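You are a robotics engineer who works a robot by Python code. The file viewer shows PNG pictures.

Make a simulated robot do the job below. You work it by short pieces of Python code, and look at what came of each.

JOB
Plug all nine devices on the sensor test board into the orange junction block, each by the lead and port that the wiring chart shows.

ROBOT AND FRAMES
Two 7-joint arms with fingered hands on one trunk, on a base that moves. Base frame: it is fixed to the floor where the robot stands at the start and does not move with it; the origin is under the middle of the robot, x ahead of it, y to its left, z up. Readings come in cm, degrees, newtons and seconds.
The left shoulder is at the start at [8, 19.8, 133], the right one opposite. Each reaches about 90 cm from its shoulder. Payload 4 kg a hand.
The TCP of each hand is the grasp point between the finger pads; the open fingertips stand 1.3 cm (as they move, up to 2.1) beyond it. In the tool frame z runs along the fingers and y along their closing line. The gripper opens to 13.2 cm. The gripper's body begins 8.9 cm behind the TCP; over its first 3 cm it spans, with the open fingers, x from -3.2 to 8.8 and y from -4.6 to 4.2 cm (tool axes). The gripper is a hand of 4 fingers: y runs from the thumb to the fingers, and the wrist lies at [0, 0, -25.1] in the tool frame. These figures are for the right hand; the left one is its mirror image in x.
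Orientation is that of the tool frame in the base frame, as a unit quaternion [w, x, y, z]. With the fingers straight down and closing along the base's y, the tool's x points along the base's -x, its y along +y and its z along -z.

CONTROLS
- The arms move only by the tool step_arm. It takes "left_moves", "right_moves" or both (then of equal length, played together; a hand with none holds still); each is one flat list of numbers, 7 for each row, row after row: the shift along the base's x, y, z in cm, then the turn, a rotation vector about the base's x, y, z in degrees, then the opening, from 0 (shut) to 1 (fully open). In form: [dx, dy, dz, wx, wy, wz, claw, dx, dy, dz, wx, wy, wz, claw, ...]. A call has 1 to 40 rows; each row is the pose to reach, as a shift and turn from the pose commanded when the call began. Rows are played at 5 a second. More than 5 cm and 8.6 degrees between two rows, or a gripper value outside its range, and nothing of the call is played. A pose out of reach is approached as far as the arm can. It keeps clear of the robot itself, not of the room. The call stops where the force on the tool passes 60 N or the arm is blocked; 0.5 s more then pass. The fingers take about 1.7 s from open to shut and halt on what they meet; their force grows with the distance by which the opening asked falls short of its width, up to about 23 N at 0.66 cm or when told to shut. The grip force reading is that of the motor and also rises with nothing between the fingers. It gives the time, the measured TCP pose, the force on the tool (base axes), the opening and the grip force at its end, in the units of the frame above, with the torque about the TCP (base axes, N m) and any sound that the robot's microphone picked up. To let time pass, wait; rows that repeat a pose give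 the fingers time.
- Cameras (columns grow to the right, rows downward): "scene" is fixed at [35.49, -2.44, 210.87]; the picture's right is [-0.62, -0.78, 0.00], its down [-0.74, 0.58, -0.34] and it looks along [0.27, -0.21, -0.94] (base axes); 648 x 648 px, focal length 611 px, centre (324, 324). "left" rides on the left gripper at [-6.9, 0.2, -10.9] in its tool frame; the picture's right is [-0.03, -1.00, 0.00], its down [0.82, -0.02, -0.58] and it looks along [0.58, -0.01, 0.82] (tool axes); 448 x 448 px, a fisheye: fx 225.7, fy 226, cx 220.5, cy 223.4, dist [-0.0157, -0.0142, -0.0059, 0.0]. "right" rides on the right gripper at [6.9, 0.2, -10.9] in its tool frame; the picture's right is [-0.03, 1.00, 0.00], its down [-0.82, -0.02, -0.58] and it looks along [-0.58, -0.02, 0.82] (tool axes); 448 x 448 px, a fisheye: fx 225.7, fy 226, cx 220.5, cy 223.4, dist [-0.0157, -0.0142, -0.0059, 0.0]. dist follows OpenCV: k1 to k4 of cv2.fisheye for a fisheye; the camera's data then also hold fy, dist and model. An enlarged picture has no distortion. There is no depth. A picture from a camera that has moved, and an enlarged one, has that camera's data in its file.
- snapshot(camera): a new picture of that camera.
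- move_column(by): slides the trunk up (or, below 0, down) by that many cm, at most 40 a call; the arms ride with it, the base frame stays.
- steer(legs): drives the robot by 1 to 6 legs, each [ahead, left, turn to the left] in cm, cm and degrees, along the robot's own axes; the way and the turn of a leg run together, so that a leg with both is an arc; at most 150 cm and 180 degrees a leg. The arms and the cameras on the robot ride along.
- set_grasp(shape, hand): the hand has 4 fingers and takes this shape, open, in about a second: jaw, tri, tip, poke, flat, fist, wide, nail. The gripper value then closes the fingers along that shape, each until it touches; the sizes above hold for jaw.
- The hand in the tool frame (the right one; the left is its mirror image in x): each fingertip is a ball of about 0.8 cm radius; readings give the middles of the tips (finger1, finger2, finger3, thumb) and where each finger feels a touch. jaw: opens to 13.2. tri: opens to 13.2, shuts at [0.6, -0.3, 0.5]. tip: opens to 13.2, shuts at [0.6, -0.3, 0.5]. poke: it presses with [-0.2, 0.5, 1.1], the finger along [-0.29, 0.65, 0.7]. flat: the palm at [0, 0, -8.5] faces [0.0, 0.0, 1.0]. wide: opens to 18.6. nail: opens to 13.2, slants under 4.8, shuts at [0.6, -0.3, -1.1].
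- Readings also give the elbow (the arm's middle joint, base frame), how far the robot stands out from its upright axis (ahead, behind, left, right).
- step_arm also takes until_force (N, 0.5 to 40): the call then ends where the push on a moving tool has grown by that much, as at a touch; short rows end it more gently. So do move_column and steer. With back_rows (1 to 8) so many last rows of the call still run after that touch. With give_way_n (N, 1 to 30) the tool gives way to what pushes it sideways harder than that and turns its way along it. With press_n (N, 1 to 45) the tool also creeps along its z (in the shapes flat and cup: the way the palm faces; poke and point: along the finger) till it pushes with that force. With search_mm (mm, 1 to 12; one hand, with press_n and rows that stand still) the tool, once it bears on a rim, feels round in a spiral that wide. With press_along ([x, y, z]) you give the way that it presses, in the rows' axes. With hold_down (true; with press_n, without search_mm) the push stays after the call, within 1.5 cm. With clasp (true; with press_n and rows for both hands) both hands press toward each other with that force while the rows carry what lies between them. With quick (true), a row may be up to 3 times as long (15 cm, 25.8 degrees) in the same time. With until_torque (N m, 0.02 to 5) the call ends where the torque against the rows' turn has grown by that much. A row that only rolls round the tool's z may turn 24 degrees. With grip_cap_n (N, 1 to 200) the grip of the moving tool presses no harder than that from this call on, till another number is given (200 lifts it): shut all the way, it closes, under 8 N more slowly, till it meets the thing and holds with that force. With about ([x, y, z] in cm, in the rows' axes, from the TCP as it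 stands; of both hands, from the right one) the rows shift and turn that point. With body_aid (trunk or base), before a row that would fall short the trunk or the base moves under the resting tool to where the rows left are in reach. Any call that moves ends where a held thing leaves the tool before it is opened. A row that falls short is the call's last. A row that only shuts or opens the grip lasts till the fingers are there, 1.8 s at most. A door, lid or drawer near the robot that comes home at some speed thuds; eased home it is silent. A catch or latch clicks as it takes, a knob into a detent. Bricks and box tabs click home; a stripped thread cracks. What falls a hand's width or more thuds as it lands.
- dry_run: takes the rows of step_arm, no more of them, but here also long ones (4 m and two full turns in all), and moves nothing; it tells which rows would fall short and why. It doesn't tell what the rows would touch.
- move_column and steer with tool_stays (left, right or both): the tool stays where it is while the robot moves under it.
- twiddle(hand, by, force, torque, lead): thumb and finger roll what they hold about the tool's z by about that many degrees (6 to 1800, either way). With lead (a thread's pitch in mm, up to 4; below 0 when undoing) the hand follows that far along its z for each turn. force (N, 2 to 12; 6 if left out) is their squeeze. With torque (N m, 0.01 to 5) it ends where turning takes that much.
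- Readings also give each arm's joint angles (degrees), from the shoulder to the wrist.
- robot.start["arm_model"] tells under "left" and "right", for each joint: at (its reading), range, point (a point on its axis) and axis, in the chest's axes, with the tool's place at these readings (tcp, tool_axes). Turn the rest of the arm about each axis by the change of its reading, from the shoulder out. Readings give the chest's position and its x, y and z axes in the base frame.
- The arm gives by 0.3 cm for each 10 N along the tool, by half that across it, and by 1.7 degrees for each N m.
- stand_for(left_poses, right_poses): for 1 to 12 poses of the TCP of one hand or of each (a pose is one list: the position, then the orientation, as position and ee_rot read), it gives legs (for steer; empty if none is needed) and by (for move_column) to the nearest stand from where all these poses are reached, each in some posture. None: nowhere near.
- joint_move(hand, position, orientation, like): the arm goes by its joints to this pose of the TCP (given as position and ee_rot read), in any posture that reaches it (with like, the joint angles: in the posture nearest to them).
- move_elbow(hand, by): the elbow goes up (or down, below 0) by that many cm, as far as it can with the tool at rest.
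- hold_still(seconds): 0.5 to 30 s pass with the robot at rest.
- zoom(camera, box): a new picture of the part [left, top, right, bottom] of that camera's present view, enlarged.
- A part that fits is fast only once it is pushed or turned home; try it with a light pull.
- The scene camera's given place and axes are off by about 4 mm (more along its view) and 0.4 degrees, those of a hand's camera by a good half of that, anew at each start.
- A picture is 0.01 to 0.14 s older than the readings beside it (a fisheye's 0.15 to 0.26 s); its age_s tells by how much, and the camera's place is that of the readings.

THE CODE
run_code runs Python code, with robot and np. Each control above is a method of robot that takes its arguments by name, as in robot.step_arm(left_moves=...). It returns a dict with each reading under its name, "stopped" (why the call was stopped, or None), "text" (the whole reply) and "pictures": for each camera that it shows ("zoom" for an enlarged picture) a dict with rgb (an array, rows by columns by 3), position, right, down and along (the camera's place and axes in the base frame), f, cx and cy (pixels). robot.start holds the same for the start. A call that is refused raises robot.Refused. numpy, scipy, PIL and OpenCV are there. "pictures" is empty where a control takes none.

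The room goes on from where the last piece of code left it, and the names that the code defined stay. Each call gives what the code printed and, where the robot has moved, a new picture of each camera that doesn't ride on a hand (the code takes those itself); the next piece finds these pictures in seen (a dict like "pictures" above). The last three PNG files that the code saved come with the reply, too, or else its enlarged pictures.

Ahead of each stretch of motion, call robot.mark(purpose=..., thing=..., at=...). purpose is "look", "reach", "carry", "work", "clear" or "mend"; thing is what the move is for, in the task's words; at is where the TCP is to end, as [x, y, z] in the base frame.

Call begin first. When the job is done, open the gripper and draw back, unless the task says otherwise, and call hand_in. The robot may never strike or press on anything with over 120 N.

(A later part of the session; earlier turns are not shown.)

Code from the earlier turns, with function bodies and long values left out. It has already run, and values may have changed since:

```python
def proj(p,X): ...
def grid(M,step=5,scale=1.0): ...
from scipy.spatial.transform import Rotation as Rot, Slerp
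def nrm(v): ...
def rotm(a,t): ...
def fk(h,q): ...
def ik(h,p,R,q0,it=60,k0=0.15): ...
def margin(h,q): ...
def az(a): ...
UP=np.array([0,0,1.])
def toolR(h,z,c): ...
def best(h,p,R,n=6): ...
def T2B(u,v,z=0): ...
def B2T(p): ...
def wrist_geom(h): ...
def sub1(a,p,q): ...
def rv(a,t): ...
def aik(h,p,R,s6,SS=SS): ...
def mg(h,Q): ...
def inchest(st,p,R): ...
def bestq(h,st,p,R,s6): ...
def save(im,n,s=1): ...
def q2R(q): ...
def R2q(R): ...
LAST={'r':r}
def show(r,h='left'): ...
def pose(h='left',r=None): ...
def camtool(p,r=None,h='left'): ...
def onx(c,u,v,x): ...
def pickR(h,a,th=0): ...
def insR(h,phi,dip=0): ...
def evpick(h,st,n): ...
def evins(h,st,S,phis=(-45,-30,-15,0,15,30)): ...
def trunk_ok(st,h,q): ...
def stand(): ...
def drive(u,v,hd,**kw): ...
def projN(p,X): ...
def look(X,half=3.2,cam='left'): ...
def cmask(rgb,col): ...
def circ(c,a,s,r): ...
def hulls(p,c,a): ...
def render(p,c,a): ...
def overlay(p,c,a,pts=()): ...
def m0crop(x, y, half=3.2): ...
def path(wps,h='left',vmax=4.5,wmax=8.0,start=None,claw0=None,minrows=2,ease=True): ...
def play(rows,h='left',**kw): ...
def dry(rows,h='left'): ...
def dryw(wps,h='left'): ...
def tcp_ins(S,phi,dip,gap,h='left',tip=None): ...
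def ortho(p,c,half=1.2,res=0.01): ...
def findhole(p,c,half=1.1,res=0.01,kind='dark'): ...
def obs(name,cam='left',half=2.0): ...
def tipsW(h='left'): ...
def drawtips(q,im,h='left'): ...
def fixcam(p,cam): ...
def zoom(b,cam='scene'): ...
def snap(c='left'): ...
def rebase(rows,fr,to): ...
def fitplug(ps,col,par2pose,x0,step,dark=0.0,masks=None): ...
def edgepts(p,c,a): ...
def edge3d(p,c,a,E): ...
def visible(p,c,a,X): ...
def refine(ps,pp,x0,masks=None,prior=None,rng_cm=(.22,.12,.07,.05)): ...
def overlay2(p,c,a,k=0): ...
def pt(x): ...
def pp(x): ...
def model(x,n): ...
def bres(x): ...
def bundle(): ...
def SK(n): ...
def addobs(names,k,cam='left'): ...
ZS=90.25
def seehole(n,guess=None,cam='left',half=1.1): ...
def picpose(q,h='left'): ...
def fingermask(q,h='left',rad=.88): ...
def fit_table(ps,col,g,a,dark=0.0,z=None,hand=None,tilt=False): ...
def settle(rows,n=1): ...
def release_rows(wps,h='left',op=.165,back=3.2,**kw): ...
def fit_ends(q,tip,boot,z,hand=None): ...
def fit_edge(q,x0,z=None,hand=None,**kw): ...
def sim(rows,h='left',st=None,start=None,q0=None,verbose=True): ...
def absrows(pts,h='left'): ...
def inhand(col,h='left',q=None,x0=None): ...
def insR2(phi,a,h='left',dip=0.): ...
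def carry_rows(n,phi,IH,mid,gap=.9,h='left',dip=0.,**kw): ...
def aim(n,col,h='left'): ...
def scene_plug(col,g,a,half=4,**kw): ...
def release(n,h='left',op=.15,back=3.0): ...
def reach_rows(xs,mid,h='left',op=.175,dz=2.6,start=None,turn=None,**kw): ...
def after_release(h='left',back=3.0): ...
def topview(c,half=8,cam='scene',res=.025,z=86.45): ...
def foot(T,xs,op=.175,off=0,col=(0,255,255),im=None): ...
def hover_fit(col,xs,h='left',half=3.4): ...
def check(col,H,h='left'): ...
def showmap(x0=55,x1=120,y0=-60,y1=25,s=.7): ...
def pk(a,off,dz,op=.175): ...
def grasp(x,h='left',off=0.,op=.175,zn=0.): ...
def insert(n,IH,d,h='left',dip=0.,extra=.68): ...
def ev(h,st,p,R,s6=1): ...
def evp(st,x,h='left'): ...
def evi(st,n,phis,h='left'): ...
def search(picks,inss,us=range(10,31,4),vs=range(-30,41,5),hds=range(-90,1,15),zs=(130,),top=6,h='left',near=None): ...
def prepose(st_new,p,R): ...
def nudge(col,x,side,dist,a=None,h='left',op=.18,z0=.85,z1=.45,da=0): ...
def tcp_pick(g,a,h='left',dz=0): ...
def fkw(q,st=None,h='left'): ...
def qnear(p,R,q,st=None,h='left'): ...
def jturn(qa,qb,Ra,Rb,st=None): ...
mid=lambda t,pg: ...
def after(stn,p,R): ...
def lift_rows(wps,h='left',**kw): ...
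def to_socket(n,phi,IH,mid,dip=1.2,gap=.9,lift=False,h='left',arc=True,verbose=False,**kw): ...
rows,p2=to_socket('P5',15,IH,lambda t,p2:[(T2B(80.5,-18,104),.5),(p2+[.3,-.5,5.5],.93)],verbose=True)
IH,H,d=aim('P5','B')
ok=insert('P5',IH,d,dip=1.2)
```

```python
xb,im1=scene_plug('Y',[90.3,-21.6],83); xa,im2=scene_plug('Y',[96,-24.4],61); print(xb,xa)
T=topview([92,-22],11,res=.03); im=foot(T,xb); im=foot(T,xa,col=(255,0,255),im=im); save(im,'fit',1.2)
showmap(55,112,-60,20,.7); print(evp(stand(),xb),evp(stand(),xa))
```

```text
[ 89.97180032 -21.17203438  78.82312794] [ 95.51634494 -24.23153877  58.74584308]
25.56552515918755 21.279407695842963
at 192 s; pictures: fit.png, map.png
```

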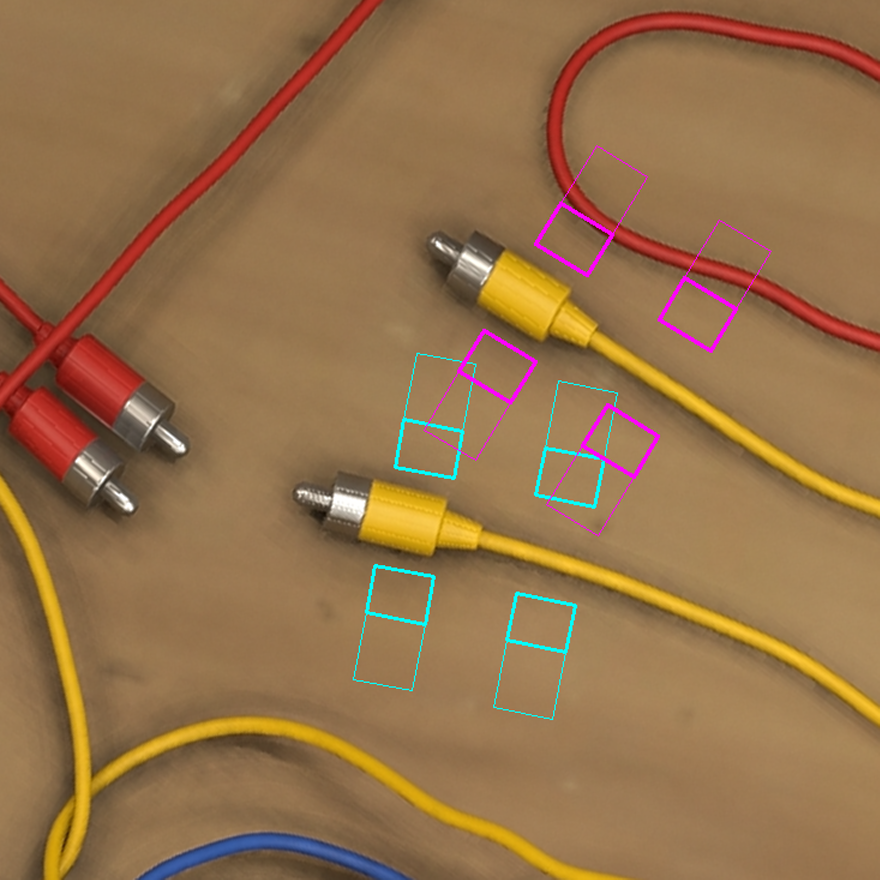

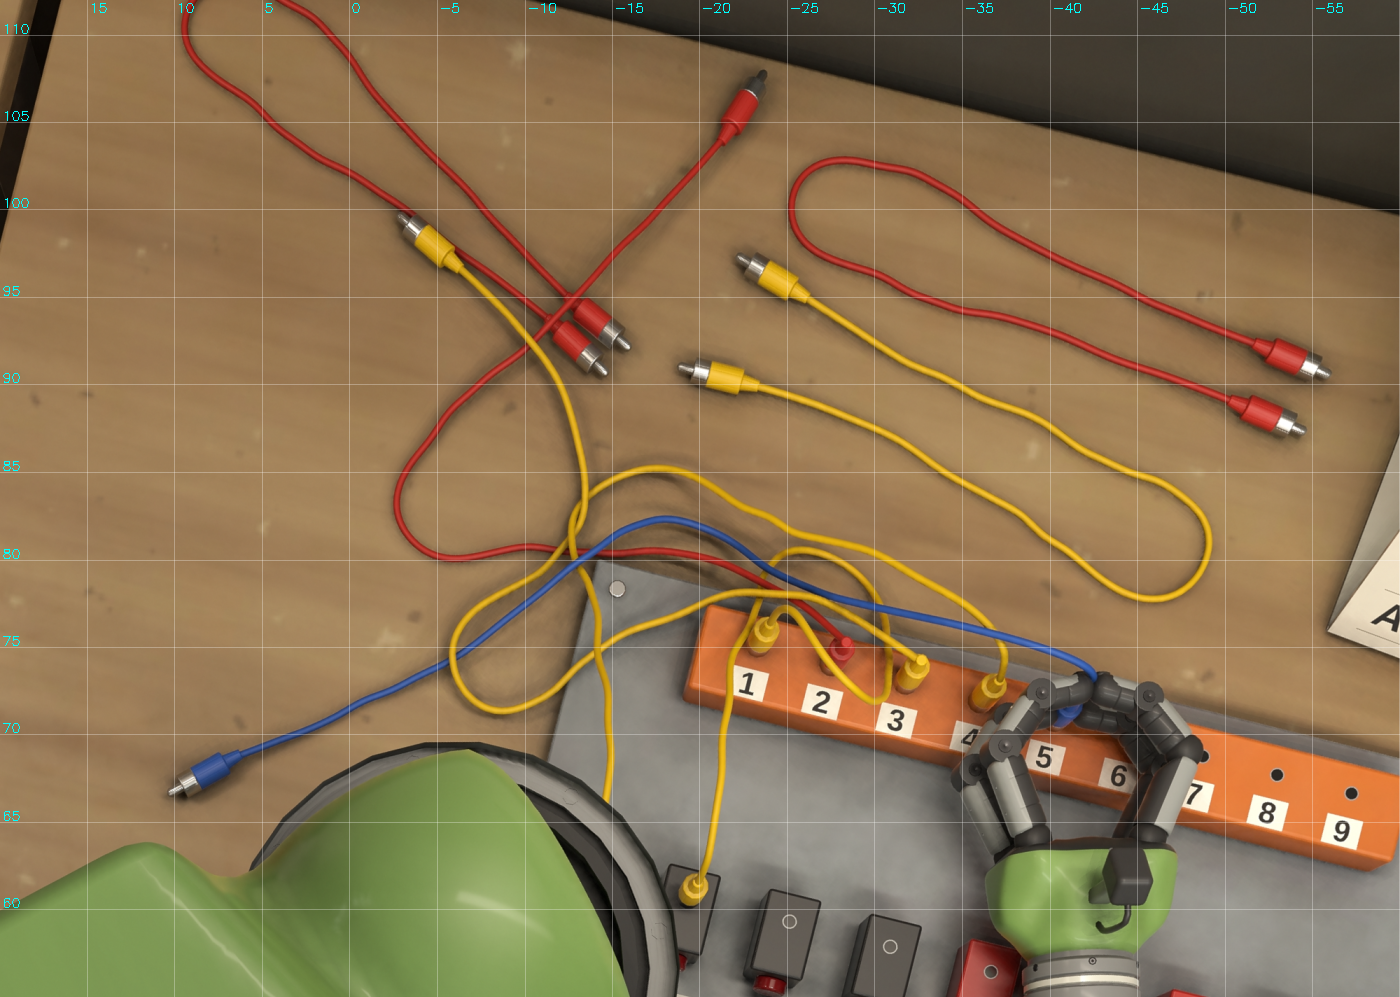

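```python
def to_plug(xs,mid,start=None,h='left',op=.175,dz=2.6,arc=True,verbose=False,q0=None,st=None,qh=None,**kw):
    t,R=start or pose(h); st=st or stand(); qn=np.array(LAST['r'][h+'_joint angles'] if q0 is None else q0,float); qa=qnear(t,R,qn,st)
    pg,Rg=tcp_pick(xs[:2],xs[2],h,dz=dz); qb=ev(h,st,pg+[0,0,3],Rg)[1] if qh is None else qnear(pg+[0,0,3],Rg,np.array(qh,float),st)
    tn=jturn(qa,qb,R,Rg,st) if arc else None
    rows,pg=reach_rows(xs,mid,h,op=op,dz=dz,start=(t,R),turn=tn,**kw); o=sim(rows,h,st=st,start=(t,R),q0=qa)
    if verbose:
        for a,b in zip(rows,o):
            Rr=Rot.from_rotvec(np.radians(a[3:6])).as_matrix()@R; p=t+a[:3]; w=p-25*Rr[:,2]
            print(np.round(B2T(p[:2]),1),p[2].round(1),'wrist',np.round(B2T(w[:2])),w[2].round(),'r',b[0].round(),b[4:].round())
    return rows,pg
mid=lambda t,pg:[(t+[0,0,5.5],.12),(T2B(81,-16,104),.42),(pg+[-1,-1.5,9],.8),(pg+[0,0,3.5],.98)]
rows,pg=to_plug(xb,mid,start=after_release(),verbose=True,claw0=.15)
```

```text
sim n 35 wrist radius min 36.3 dist 48.0 52.9 margin 9.8 step 10.0 J2min -10.0 J6 123.0 154.0 end [ 38.   3.  48.  50. 136. 127. 148.]
[ 74.8 -21.2] 95.8 wrist [ 51. -28.] 97.0 r 36.0 [-35. -10.  32.  61.  51. 123. -32.]
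[ 74.8 -21.2] 97.6 wrist [ 51. -30.] 100.0 r 38.0 [-34. -10.  34.  62.  50. 127. -32.]
[ 74.8 -21.2] 99.1 wrist [ 52. -31.] 102.0 r 39.0 [-34.  -9.  35.  64.  49. 132. -33.]
[ 74.8 -21.2] 100.2 wrist [ 53. -32.] 105.0 r 40.0 [-33.  -9.  40.  63.  48. 136. -32.]
[ 74.9 -21.1] 100.9 wrist [ 54. -33.] 106.0 r 41.0 [-32.  -7.  42.  61.  46. 141. -30.]
[ 75.1 -20.9] 101.5 wrist [ 55. -34.] 108.0 r 43.0 [-31.  -5.  42.  59.  43. 147. -28.]
[ 75.6 -20.6] 102.0 wrist [ 56. -35.] 109.0 r 44.0 [-29.  -5.  49.  53.  43. 151. -24.]
[ 76.2 -20.1] 102.5 wrist [ 58. -35.] 111.0 r 44.0 [-27.  -6.  55.  47.  43. 153. -19.]
[ 76.9 -19.5] 103.0 wrist [ 60. -35.] 112.0 r 45.0 [-25.  -7.  65.  37.  46. 154. -11.]
[ 77.7 -18.8] 103.3 wrist [ 62. -35.] 114.0 r 45.0 [-22.  -7.  71.  32.  50. 154.  -4.]
[ 78.6 -18.1] 103.6 wrist [ 64. -34.] 115.0 r 45.0 [-20.  -7.  74.  31.  52. 154.   2.]
[ 79.4 -17.4] 103.8 wrist [ 65. -34.] 117.0 r 46.0 [-17.  -7.  76.  30.  56. 154.   7.]
[ 80.3 -16.7] 104.0 wrist [ 67. -33.] 118.0 r 45.0 [-14.  -8.  79.  29.  60. 153.  14.]
[ 81. -16.] 104.0 wrist [ 69. -31.] 120.0 r 45.0 [-12.  -8.  81.  29.  64. 152.  20.]
[ 81.9 -15.2] 103.9 wrist [ 71. -31.] 120.0 r 46.0 [ -9.  -6.  81.  27.  64. 154.  25.]
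[ 82.8 -14.2] 103.7 wrist [ 73. -30.] 121.0 r 47.0 [ -6.  -4.  81.  25.  66. 154.  31.]
[ 83.8 -13. ] 103.4 wrist [ 76. -29.] 121.0 r 47.0 [ -3.  -3.  81.  24.  69. 154.  37.]
[ 84.9 -11.8] 103.0 wrist [ 78. -27.] 121.0 r 47.0 [  0.  -2.  81.  23.  73. 152.  44.]
[ 86.  -10.5] 102.5 wrist [ 80. -26.] 122.0 r 48.0 [  4.  -1.  78.  26.  75. 153.  48.]
[87.1 -9.2] 101.9 wrist [ 82. -24.] 122.0 r 48.0 [  7.   0.  78.  25.  80. 151.  55.]
[88.2 -7.9] 101.3 wrist [ 84. -21.] 122.0 r 48.0 [ 11.   1.  77.  25.  85. 149.  63.]
[89.2 -6.6] 100.6 wrist [ 86. -19.] 122.0 r 48.0 [ 14.   2.  77.  25.  90. 146.  70.]
[90.1 -5.5] 99.9 wrist [ 88. -17.] 122.0 r 48.0 [ 17.   2.  73.  29.  93. 146.  75.]
[90.8 -4.5] 99.2 wrist [ 89. -15.] 122.0 r 48.0 [ 20.   3.  73.  29.  98. 143.  82.]
[91.4 -3.6] 98.4 wrist [ 90. -13.] 122.0 r 48.0 [ 23.   2.  73.  30. 104. 141.  90.]
[91.8 -3. ] 97.7 wrist [ 91. -11.] 121.0 r 48.0 [ 25.   2.  69.  35. 107. 141.  95.]
[92.  -2.5] 97.0 wrist [91. -9.] 121.0 r 48.0 [ 27.   2.  68.  36. 110. 140. 102.]
[92.2 -2.1] 96.4 wrist [92. -7.] 121.0 r 48.0 [ 29.   2.  67.  37. 113. 140. 108.]
[92.3 -1.7] 95.7 wrist [92. -6.] 120.0 r 48.0 [ 31.   3.  65.  38. 117. 139. 115.]
[92.4 -1.4] 94.9 wrist [93. -4.] 120.0 r 48.0 [ 33.   3.  63.  41. 120. 138. 122.]
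[92.5 -1.2] 93.8 wrist [93. -3.] 119.0 r 48.0 [ 35.   3.  59.  44. 124. 137. 129.]
[92.5 -1.1] 92.2 wrist [93. -2.] 117.0 r 47.0 [ 37.   3.  54.  49. 128. 135. 137.]
[92.5 -1.1] 89.7 wrist [93. -1.] 115.0 r 47.0 [ 37.   3.  50.  50. 134. 129. 145.]
[92.5 -1.1] 88.4 wrist [92. -1.] 113.0 r 47.0 [ 38.   3.  48.  50. 136. 127. 148.]
[92.5 -1.1] 88.4 wrist [92. -1.] 113.0 r 47.0 [ 38.   3.  48.  50. 136. 127. 148.]
at 192 s; pictures: none, as the robot has not moved
```

```python
s0=after_release()
mid=lambda t,pg:[(t+[0,0,5.5],.06),(T2B(80,-17,103.5),.25),(T2B(88,-9,101.5),.55),(pg+[-.6,-1.0,8],.82),(pg+[0,0,3.5],.98)]
rows,pg=to_plug(xb,mid,start=s0,verbose=True,claw0=.15,wmax=8.2)
rr=rebase(rows,s0,pose()); dry(rr[:40])
```

```text
sim n 34 wrist radius min 36.2 dist 47.4 52.2 margin 15.4 step 9.6 J2min -12.0 J6 123.0 149.0 end [ 38.   3.  48.  50. 136. 127. 148.]
[ 74.8 -21.2] 96.8 wrist [ 51. -28.] 98.0 r 36.0 [-35. -12.  35.  61.  51. 123. -33.]
[ 74.8 -21.2] 99.9 wrist [ 51. -30.] 102.0 r 38.0 [-34. -12.  37.  66.  50. 128. -37.]
[ 74.9 -21.1] 101.1 wrist [ 52. -31.] 104.0 r 39.0 [-33. -10.  39.  65.  48. 133. -36.]
[ 75.6 -20.6] 101.9 wrist [ 54. -32.] 106.0 r 40.0 [-32.  -8.  38.  67.  47. 137. -34.]
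[ 76.5 -19.9] 102.6 wrist [ 55. -32.] 108.0 r 41.0 [-29.  -6.  38.  68.  46. 139. -32.]
[ 77.6 -19. ] 103.1 wrist [ 57. -32.] 110.0 r 41.0 [-26.  -5.  38.  70.  47. 142. -30.]
[ 78.8 -18. ] 103.4 wrist [ 60. -32.] 111.0 r 42.0 [-24.  -3.  37.  73.  48. 144. -27.]
[ 79.8 -17.1] 103.5 wrist [ 62. -31.] 113.0 r 42.0 [-21.  -4.  41.  71.  50. 145. -22.]
[ 80.7 -16.4] 103.5 wrist [ 64. -31.] 114.0 r 43.0 [-18.  -4.  45.  67.  50. 147. -17.]
[ 81.6 -15.5] 103.4 wrist [ 66. -31.] 115.0 r 44.0 [-16.  -5.  52.  59.  52. 148. -10.]
[ 82.5 -14.7] 103.3 wrist [ 68. -31.] 115.0 r 44.0 [-13.  -6.  59.  52.  55. 149.  -2.]
[ 83.5 -13.8] 103.1 wrist [ 70. -30.] 116.0 r 45.0 [-10.  -7.  65.  45.  59. 148.   7.]
[ 84.4 -13. ] 102.9 wrist [ 72. -30.] 117.0 r 45.0 [ -7.  -7.  71.  38.  64. 146.  17.]
[ 85.2 -12.1] 102.6 wrist [ 74. -29.] 118.0 r 46.0 [ -4.  -6.  73.  35.  68. 145.  24.]
[ 86.1 -11.2] 102.3 wrist [ 76. -27.] 119.0 r 46.0 [ -2.  -5.  72.  36.  71. 146.  29.]
[ 86.8 -10.4] 102.0 wrist [ 78. -26.] 120.0 r 46.0 [  1.  -4.  71.  37.  73. 146.  34.]
[87.6 -9.5] 101.7 wrist [ 80. -24.] 120.0 r 46.0 [  4.  -3.  71.  39.  77. 147.  39.]
[88.2 -8.7] 101.4 wrist [ 81. -23.] 121.0 r 46.0 [  7.  -3.  73.  37.  81. 145.  47.]
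[88.8 -7.8] 101.0 wrist [ 83. -21.] 121.0 r 47.0 [  9.  -1.  72.  36.  83. 146.  52.]
[89.5 -6.9] 100.5 wrist [ 85. -20.] 121.0 r 47.0 [ 12.   0.  71.  35.  86. 146.  58.]
[90.1 -6. ] 100.0 wrist [ 86. -18.] 121.0 r 48.0 [ 15.   1.  70.  35.  89. 146.  65.]
[90.7 -5. ] 99.4 wrist [ 88. -16.] 121.0 r 48.0 [ 18.   1.  72.  31.  95. 143.  74.]
[91.2 -4.2] 98.7 wrist [ 89. -15.] 121.0 r 48.0 [ 20.   2.  72.  31.  99. 142.  81.]
[91.6 -3.4] 98.0 wrist [ 90. -13.] 121.0 r 48.0 [ 23.   2.  71.  31. 103. 140.  88.]
[91.9 -2.7] 97.3 wrist [ 91. -11.] 121.0 r 48.0 [ 25.   2.  70.  32. 108. 139.  96.]
[92.1 -2.3] 96.6 wrist [91. -9.] 121.0 r 48.0 [ 28.   2.  66.  37. 110. 139. 101.]
[92.3 -1.9] 95.9 wrist [92. -7.] 120.0 r 48.0 [ 29.   2.  65.  39. 113. 139. 108.]
[92.4 -1.6] 95.3 wrist [92. -6.] 120.0 r 48.0 [ 31.   3.  63.  40. 117. 139. 114.]
[92.4 -1.3] 94.6 wrist [92. -4.] 119.0 r 48.0 [ 33.   3.  61.  42. 120. 138. 122.]
[92.5 -1.2] 93.7 wrist [93. -3.] 119.0 r 48.0 [ 35.   3.  59.  45. 124. 137. 129.]
[92.5 -1.1] 92.2 wrist [93. -2.] 117.0 r 47.0 [ 37.   3.  54.  49. 128. 135. 137.]
[92.5 -1.1] 89.8 wrist [93. -1.] 115.0 r 47.0 [ 37.   3.  50.  49. 134. 129. 145.]
[92.5 -1.1] 88.4 wrist [92. -1.] 113.0 r 47.0 [ 38.   3.  48.  50. 136. 127. 148.]
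[92.5 -1.1] 88.4 wrist [92. -1.] 113.0 r 47.0 [ 38.   3.  48.  50. 136. 127. 148.]
dry 34 left hand would fall short: row 24, 25, 26, 27, 28, 29, 30, 31, 32, 33, 34 (row 24: the arm would meet the robot's body; short by 0.6 cm and 184.0 degrees; another posture of the arm reaches the last pose; with body_aid the robot looks for a place from which the rows are in reach)
left fingertips at the last pose, as now bent (base frame): [[90.0, -24.9, 88.9], [91.3, -21.5, 89.1], [89.1, -21.0, 89.1], [88.7, -24.6, 88.9]]
at 192 s; pictures: scene
```

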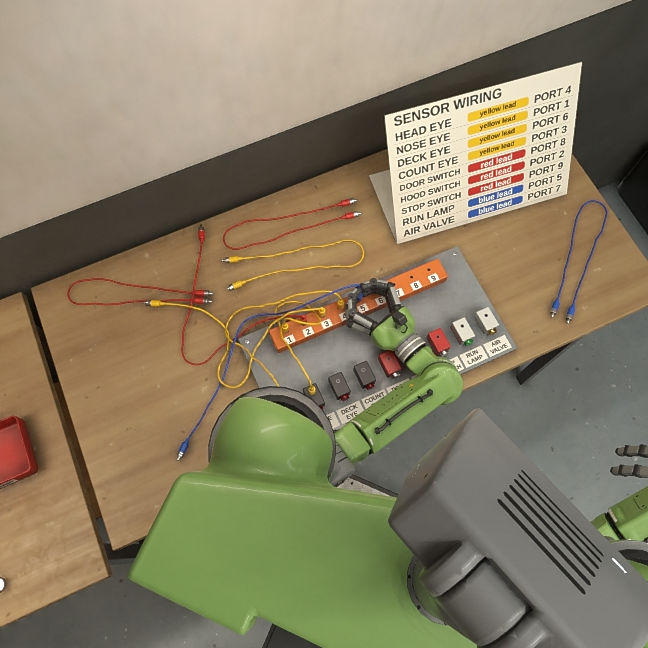

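```python
def unwrap(rows):
    rows=np.array(rows,float).copy(); pv=np.zeros(3)
    for a in rows:
        w=a[3:6]; n=np.linalg.norm(w)
        if n>1e-6:
            c=[w/n*(n+360*k) for k in (-1,0,1)]; a[3:6]=min(c,key=lambda x:np.linalg.norm(x-pv))
        pv=a[3:6].copy()
    return rows
ru=unwrap(rr); print(np.linalg.norm(np.diff(ru[:,3:6],axis=0),axis=1).round(1)); print(np.linalg.norm(ru[:,3:6],axis=1).round()); dry(ru)
```

```text
[ 8.1  8.   8.1  8.1  8.1  8.1  8.1  8.   8.1  8.1  8.1  8.1  8.1  8.1
  8.1  8.1  8.2  8.6  8.6  8.7  8.8  8.9  9.   9.1  9.3 10.1 10.7 11.1
 11.6 12.1  7.8  2.6  0. ]
[  4.  12.  20.  28.  36.  44.  52.  60.  68.  76.  83.  91.  99. 107.
 114. 122. 130. 138. 145. 152. 160. 167. 174. 182. 189. 196. 203. 210.
 216. 223. 229. 233. 234. 234.]
dry 34 every row is in reach
left fingertips at the last pose, as now bent (base frame): [[90.0, -24.9, 88.9], [91.3, -21.5, 89.1], [89.1, -21.0, 89.1], [88.7, -24.6, 88.9]]
at 192 s; pictures: scene
```

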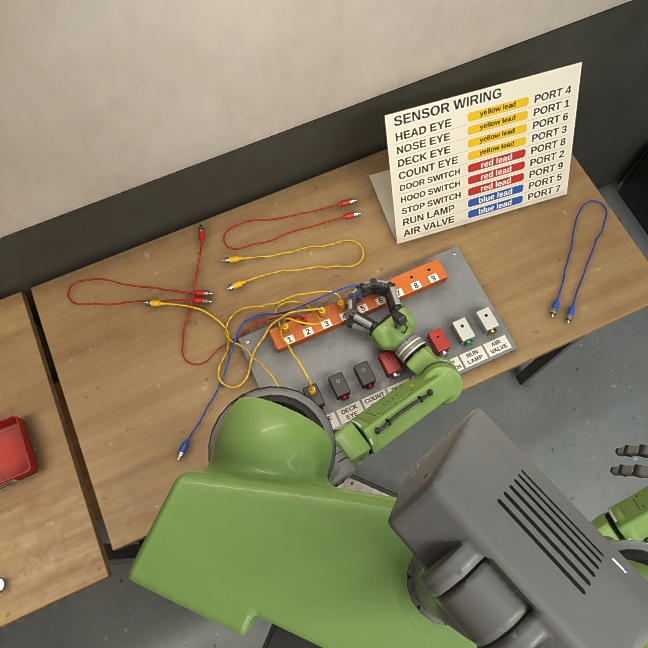

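```python
def go(rows,h='left',**kw):
    rows=unwrap(rows)
    try: return play(rows,h,**kw)
    except robot.Refused as e:
        print('refused:',e)
        Z=np.r_[[np.r_[np.zeros(6),rows[0,6]]],rows]; d=np.maximum(np.maximum(np.linalg.norm(np.diff(Z[:,3:6],axis=0),axis=1)/8.3,np.linalg.norm(np.diff(Z[:,:3],axis=0),axis=1)/4.8),1)
        s=np.r_[0,np.cumsum(d)]; n=int(np.ceil(s[-1])); sk=np.linspace(0,s[-1],n+1)[1:]
        return play(np.array([np.interp(sk,s,Z[:,k]) for k in range(7)]).T,h,**kw)
r=release('P5')
rows,pg=to_plug(xb,mid,wmax=8.2)
robot.mark(purpose='reach',thing='yellow lead',at=pg.tolist())
r=go(rows)
x2=hover_fit('Y',xb)
```

```text
t 195.4 stopped None {'position': [67.82, -38.47, 94.24], 'ee_rot': [0.702, 0.002, 0.712, 0.013], 'ft_force': [0.1, 0.8, 0.7], 'wrist_torque': [0.02, -0.02, -0.01], 'finger_gap': 2.13, 'grasp_force': 0.0, 'fingertips': [[-1.8, 1.72, -1.12], [1.77, 1.8, -1.08], [1.85, -1.85, -1.15], [-1.79, -1.8, -1.08]], 'joint angles': [-34.8, -10.6, 28.2, 61.9, 51.3, 120.0, -31.3], 'elbow': [45.96, -9.49, 103.98]}
  >> left joints allow a turn about the tool's z of: [150.0, -200.0] | stops so far: 2
sim n 34 wrist radius min 36.2 dist 47.6 52.8 margin 14.8 step 9.6 J2min -8.0 J6 122.0 149.0 end [ 38.   4.  47.  51. 136. 127. 148.]
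t 202.5 stopped None {'position': [89.56, -22.81, 88.65], 'ee_rot': [0.004, 0.774, 0.633, -0.009], 'ft_force': [0.0, 0.5, 0.1], 'wrist_torque': [0.01, -0.02, 0.0], 'finger_gap': 2.23, 'grasp_force': 0.1, 'fingertips': [[-1.77, 1.89, -1.14], [1.71, 1.96, -1.12], [1.82, -1.93, -1.05], [-1.82, -1.88, -1.11]], 'joint angles': [38.8, 23.1, 2.0, 86.0, 124.1, 144.1, 134.8], 'elbow': [62.08, -10.91, 106.14]}
  >> left joints allow a turn about the tool's z of: [320.0, -30.0] | stops so far: 2
fit [ 89.8  -21.34  77.66] moved [-0.17 -0.17 -1.17] rms 0.016
at 202 s; pictures: scene, fit.png
```

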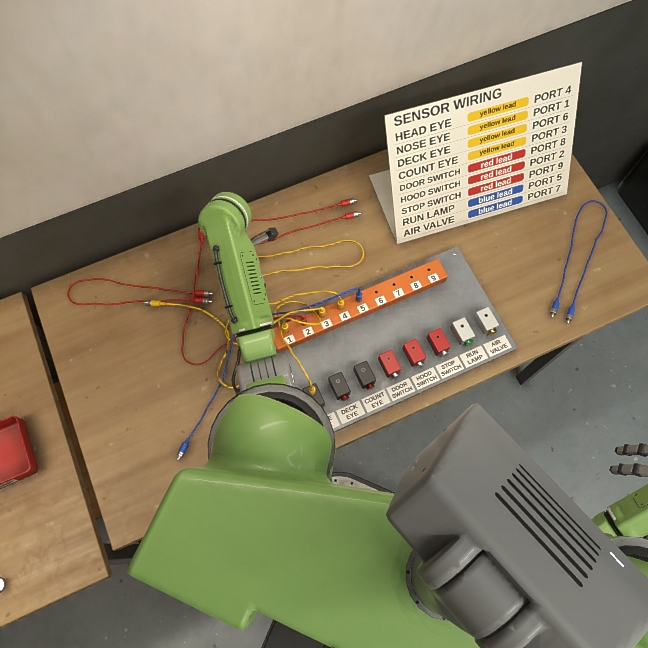

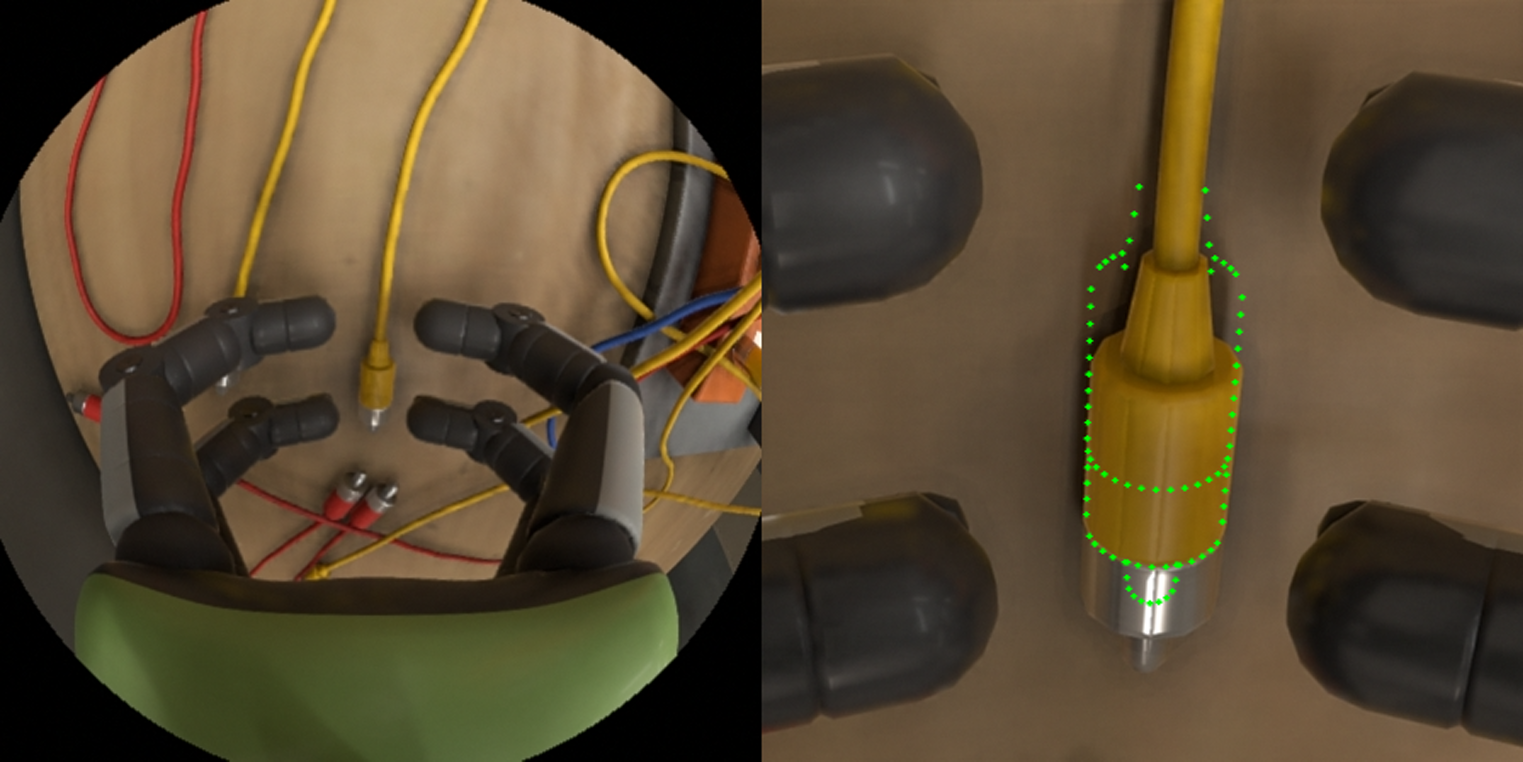

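```python
def hover_fit(col,xs,h='left',half=3.4):
    q=look([xs[0],xs[1],86.8],half,h); x1,o=fit_table([q],col,xs[:2],xs[2],hand=h); 
    x,im=fit_edge(q,x1,hand=h,rng_cm=(.2,.12,.07,.05)); print('mask',np.round(x1,2),'fit',x.round(2),'moved',(x-xs).round(2),'rms',round(LAST['rms'],3))
    save(np.hstack([snap(h)['rgb'],im]),'fit',1.7); return x
x2=hover_fit('Y',xb)
```

```text
mask [ 89.98 -20.45  77.77] fit [ 89.99 -20.45  77.82] moved [ 0.01  0.73 -1.  ] rms 0.013
at 202 s; pictures: fit.png
```

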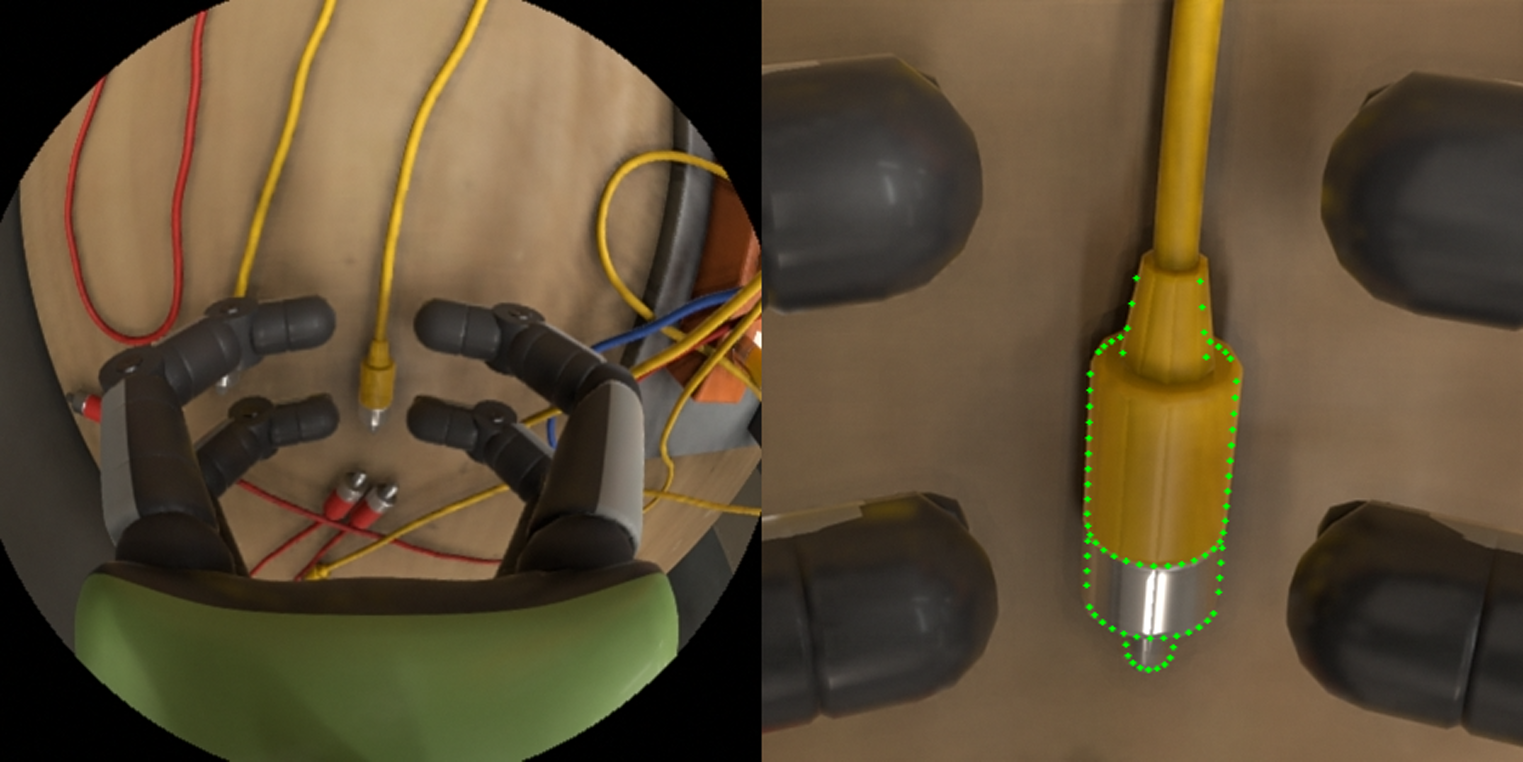

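```python
q=look([x2[0],x2[1],86.8],3.4,'left')
pp4=lambda x:(np.array([x[0],x[1],x[3]])+2*az(x[2]),az(x[2]))
x4=refine([q],pp4,np.r_[x2,86.45],[fingermask(q,'left')]); print(x4.round(2),LAST['rms'], pose()[0], picpose(q,'left')[0])
```

```text
[ 89.93 -20.73  76.62  86.82] 0.006609189842621935 [ 89.56 -22.81  88.65] [ 89.65944536 -22.95346967  88.60555863]
at 202 s; pictures: 756_zoom.png
```

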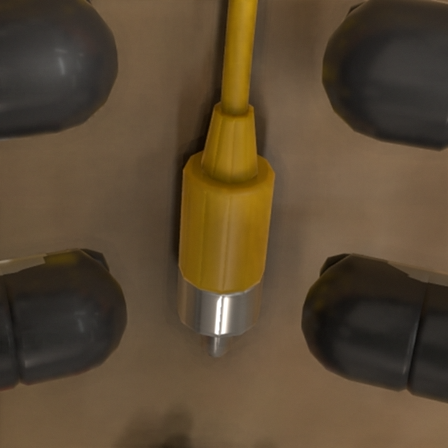

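```python
def hover_fit(col,xs,h='left',half=3.4):
    q=look([xs[0],xs[1],86.8],half,h); x1,o=fit_table([q],col,xs[:2],xs[2],hand=h)
    x=refine([q],pp4,np.r_[x1,86.45],[fingermask(q,h)]); print('mask',np.round(x1,2),'fit',x.round(2),'moved',(x[:3]-xs[:3]).round(2),'rms',round(LAST['rms'],3))
    save(np.hstack([snap(h)['rgb'],overlay2(q,*pp4(x))]),'fit',1.7); return x
r=grasp(x4,zn=.25); IH=inhand('Y'); print(IH['x'].round(2),IH['zg'],IH['rms']); save(np.hstack([snap('left')['rgb'],IH['im']]),'fit',1.5)
```

```text
t 203.7 stopped None {'position': [89.46, -22.74, 85.86], 'ee_rot': [0.005, 0.784, 0.621, -0.004], 'ft_force': [-0.7, 0.0, -0.3], 'wrist_torque': [-0.02, -0.03, 0.01], 'finger_gap': 2.23, 'grasp_force': 0.0, 'fingertips': [[-1.77, 1.89, -1.14], [1.71, 1.96, -1.12], [1.82, -1.93, -1.05], [-1.82, -1.88, -1.11]], 'joint angles': [38.7, 22.8, -0.6, 84.9, 130.1, 135.5, 139.3], 'elbow': [61.53, -10.79, 105.89]}
  >> left joints allow a turn about the tool's z of: [320.0, -30.0] | stops so far: 2
t 206.0 stopped None {'position': [89.48, -22.82, 85.66], 'ee_rot': [0.008, 0.784, 0.62, -0.004], 'ft_force': [0.9, -0.6, 2.5], 'mean force': [0.02, -0.16, 1.21], 'wrist_torque': [0.0, -0.02, 0.02], 'finger_gap': 0.31, 'grasp_force': 4.9, 'fingertips': [[-1.81, 0.57, -0.99], [1.81, 1.29, -1.26], [1.83, -1.26, -1.09], [-1.79, -0.71, -1.03]], 'touch': [[-1.85, 0.62, -0.09], [1.75, 0.71, -1.15], [1.92, -0.76, -1.05], [-1.8, -0.81, -0.26]], 'joint angles': [38.7, 22.9, -0.8, 84.7, 130.7, 134.7, 139.8], 'elbow': [61.53, -10.79, 105.89]}
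  >> left joints allow a turn about the tool's z of: [320.0, -30.0] | stops so far: 2
[ 2.53 -0.02 -3.29 -0.11  0.33] 0.3935613658466568 0.007198873590163767
at 206 s; pictures: scene, fit.png
```

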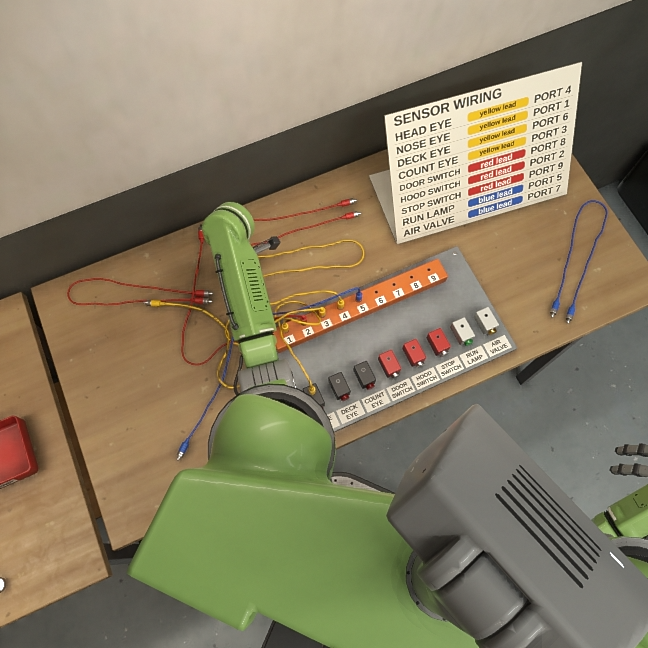

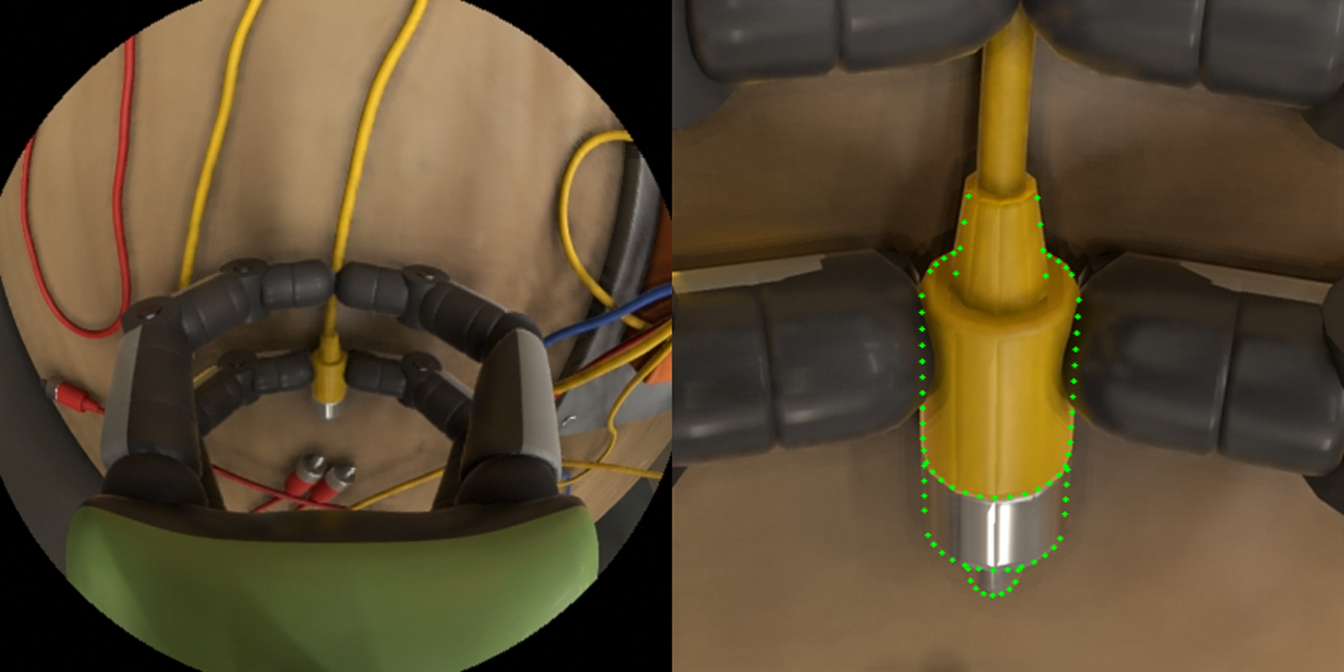

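```python
def hover_fit(col,xs,h='left',half=3.4):
    q=look([xs[0],xs[1],86.8],half,h); x1,o=fit_table([q],col,xs[:2],xs[2],hand=h)
    x,im=fit_edge(q,x1,hand=h,rng_cm=(.2,.12,.07,.05)); print('fit',x.round(2),'moved',(x-xs[:3]).round(2),'rms',round(LAST['rms'],3))
    save(np.hstack([snap(h)['rgb'],im]),'fit',1.7); return x
rows,p2=to_socket('P6',15,IH,lambda t,p2:[(t+[0,-1,9],.12),(T2B(90.5,-11,100),.42),(T2B(85,-20,103),.72),(p2+[.8,-.7,6],.94)],lift=True,verbose=True,wmax=8.2)
dry(unwrap(rows))
```

```text
sim n 37 wrist radius min 39.5 dist 50.3 55.1 margin 19.1 step 16.9 J2min -12.0 J6 114.0 145.0 end [-31. -10.  54.  29.  55. 114. -21.]
[92.3 -0.8] 86.3 wrist [92. -0.] 111.0 r 47.0 [ 38.  18.  10.  78. 131. 134. 141.]
[92.3 -0.8] 87.1 wrist [92. -0.] 112.0 r 47.0 [ 38.  19.   9.  79. 129. 136. 139.]
[92.3 -0.8] 88.3 wrist [92. -0.] 113.0 r 47.0 [ 38.  17.  14.  78. 127. 139. 137.]
[92.4 -0.8] 89.3 wrist [92. -1.] 114.0 r 47.0 [ 37.  18.  14.  79. 123. 143. 131.]
[92.4 -1. ] 91.3 wrist [92. -2.] 116.0 r 47.0 [ 35.  11.  31.  68. 119. 144. 123.]
[92.5 -1.3] 93.1 wrist [92. -4.] 118.0 r 47.0 [ 34.   8.  41.  61. 116. 145. 116.]
[92.6 -1.7] 94.4 wrist [92. -6.] 119.0 r 48.0 [ 32.   5.  52.  52. 115. 142. 112.]
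[92.6 -2.1] 95.3 wrist [92. -7.] 120.0 r 48.0 [ 30.   4.  58.  45. 113. 141. 107.]
[92.6 -2.8] 96.1 wrist [92. -9.] 120.0 r 49.0 [ 27.   5.  62.  39. 111. 140. 102.]
[92.5 -3.6] 96.8 wrist [ 91. -11.] 121.0 r 49.0 [ 25.   5.  66.  34. 109. 138.  97.]
[92.3 -4.6] 97.4 wrist [ 91. -13.] 121.0 r 49.0 [ 22.   5.  69.  29. 107. 137.  93.]
[92.1 -5.7] 97.9 wrist [ 90. -16.] 121.0 r 49.0 [ 20.   6.  68.  29. 103. 138.  87.]
[91.8 -6.8] 98.4 wrist [ 89. -18.] 121.0 r 49.0 [ 17.   6.  67.  30.  99. 139.  80.]
[91.5 -8. ] 98.9 wrist [ 87. -20.] 121.0 r 49.0 [ 14.   6.  70.  26.  98. 137.  77.]
[91.1 -9.1] 99.3 wrist [ 86. -21.] 120.0 r 49.0 [ 12.   6.  70.  26.  95. 137.  71.]
[ 90.8 -10.2] 99.7 wrist [ 85. -23.] 120.0 r 49.0 [  9.   5.  70.  27.  93. 136.  65.]
[ 90.4 -11.2] 100.1 wrist [ 83. -25.] 120.0 r 49.0 [  7.   4.  69.  28.  91. 136.  59.]
[ 90.  -12.1] 100.5 wrist [ 82. -26.] 119.0 r 49.0 [  4.   5.  69.  26.  87. 136.  54.]
[ 89.6 -13.1] 100.9 wrist [ 81. -28.] 119.0 r 50.0 [  2.   6.  66.  28.  82. 138.  46.]
[ 89.1 -14.1] 101.3 wrist [ 79. -30.] 118.0 r 50.0 [ -1.   6.  67.  25.  80. 137.  42.]
[ 88.5 -15.1] 101.8 wrist [ 77. -31.] 118.0 r 50.0 [ -3.   7.  64.  28.  76. 138.  35.]
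[ 88.  -16.1] 102.1 wrist [ 76. -32.] 117.0 r 50.0 [ -6.   6.  66.  25.  74. 137.  30.]
[ 87.3 -17. ] 102.5 wrist [ 74. -33.] 116.0 r 49.0 [ -8.   5.  64.  28.  72. 136.  24.]
[ 86.7 -17.9] 102.7 wrist [ 72. -34.] 116.0 r 49.0 [-10.   3.  67.  26.  71. 134.  20.]
[ 86.  -18.8] 102.9 wrist [ 70. -34.] 115.0 r 48.0 [-12.   1.  66.  28.  70. 133.  14.]
[ 85.3 -19.7] 103.0 wrist [ 68. -34.] 114.0 r 47.0 [-14.  -1.  66.  30.  69. 131.   9.]
[ 84.5 -20.5] 103.0 wrist [ 67. -35.] 113.0 r 47.0 [-17.  -2.  66.  30.  67. 130.   4.]
[ 83.6 -21.5] 103.0 wrist [ 65. -35.] 112.0 r 47.0 [-19.  -2.  67.  26.  65. 128.   1.]
[ 82.6 -22.4] 102.9 wrist [ 63. -36.] 110.0 r 46.0 [-21.  -2.  65.  27.  62. 128.  -4.]
[ 81.6 -23.3] 102.9 wrist [ 61. -36.] 109.0 r 46.0 [-24.  -3.  64.  27.  60. 127.  -9.]
[ 80.6 -24.1] 102.8 wrist [ 59. -36.] 108.0 r 45.0 [-26.  -5.  64.  28.  58. 126. -13.]
[ 79.7 -24.7] 102.6 wrist [ 57. -35.] 106.0 r 44.0 [-28.  -7.  64.  28.  57. 123. -17.]
[ 79.  -25.1] 102.4 wrist [ 56. -34.] 105.0 r 43.0 [-29. -11.  66.  28.  57. 120. -21.]
[ 78.4 -25.1] 100.6 wrist [ 55. -33.] 102.0 r 41.0 [-30. -12.  65.  26.  56. 117. -22.]
[ 78.1 -24.8] 97.7 wrist [ 54. -32.] 99.0 r 40.0 [-31. -11.  58.  27.  55. 115. -21.]
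[ 77.9 -24.6] 96.4 wrist [ 54. -31.] 97.0 r 39.0 [-31. -10.  54.  29.  55. 114. -21.]
[ 77.9 -24.6] 96.4 wrist [ 54. -31.] 97.0 r 39.0 [-31. -10.  54.  29.  55. 114. -21.]
dry 37 every row is in reach
left fingertips at the last pose, as now bent (base frame): [[68.8, -42.1, 98.2], [68.5, -41.4, 94.7], [68.7, -44.0, 94.6], [68.8, -43.5, 98.2]]
at 206 s; pictures: scene
```

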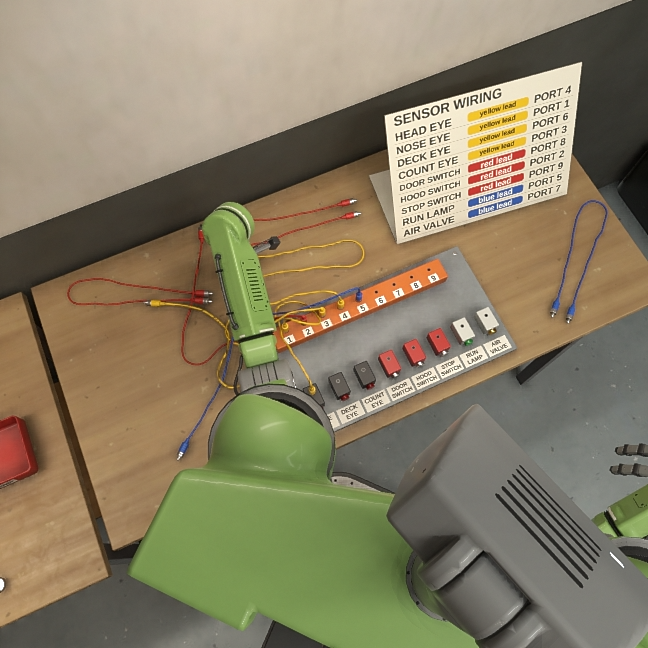

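```python
robot.mark(purpose='carry',thing='yellow lead to port 6',at=p2.tolist())
r=go(rows); IH,H,d=aim('P6','Y')
```

```text
t 213.9 stopped None {'position': [69.74, -42.84, 96.48], 'ee_rot': [0.7, -0.007, 0.714, 0.009], 'ft_force': [-0.1, -0.5, 0.2], 'wrist_torque': [0.01, 0.02, 0.01], 'finger_gap': 0.28, 'grasp_force': 5.0, 'fingertips': [[-1.81, 0.57, -0.99], [1.81, 1.29, -1.26], [1.83, -1.26, -1.09], [-1.76, -0.89, -1.03]], 'touch': [None, [1.88, 0.7, -1.1], [1.79, -0.7, -1.0], None], 'joint angles': [-31.2, -10.7, 50.6, 35.3, 54.0, 115.0, -23.4], 'elbow': [46.07, -14.58, 108.14]}
  >> left joints allow a turn about the tool's z of: [160.0, -200.0] | stops so far: 2
inhand [ 2.49 -0.   -4.13  0.55  0.35] zg 0.39 rms 0.006 tilt [-0.091  0.009 -0.996] hole-model [0.02 0.07 0.04] 0.8 d [ 0.01  0.22 -1.06]
at 215 s; pictures: scene, fit.png
```

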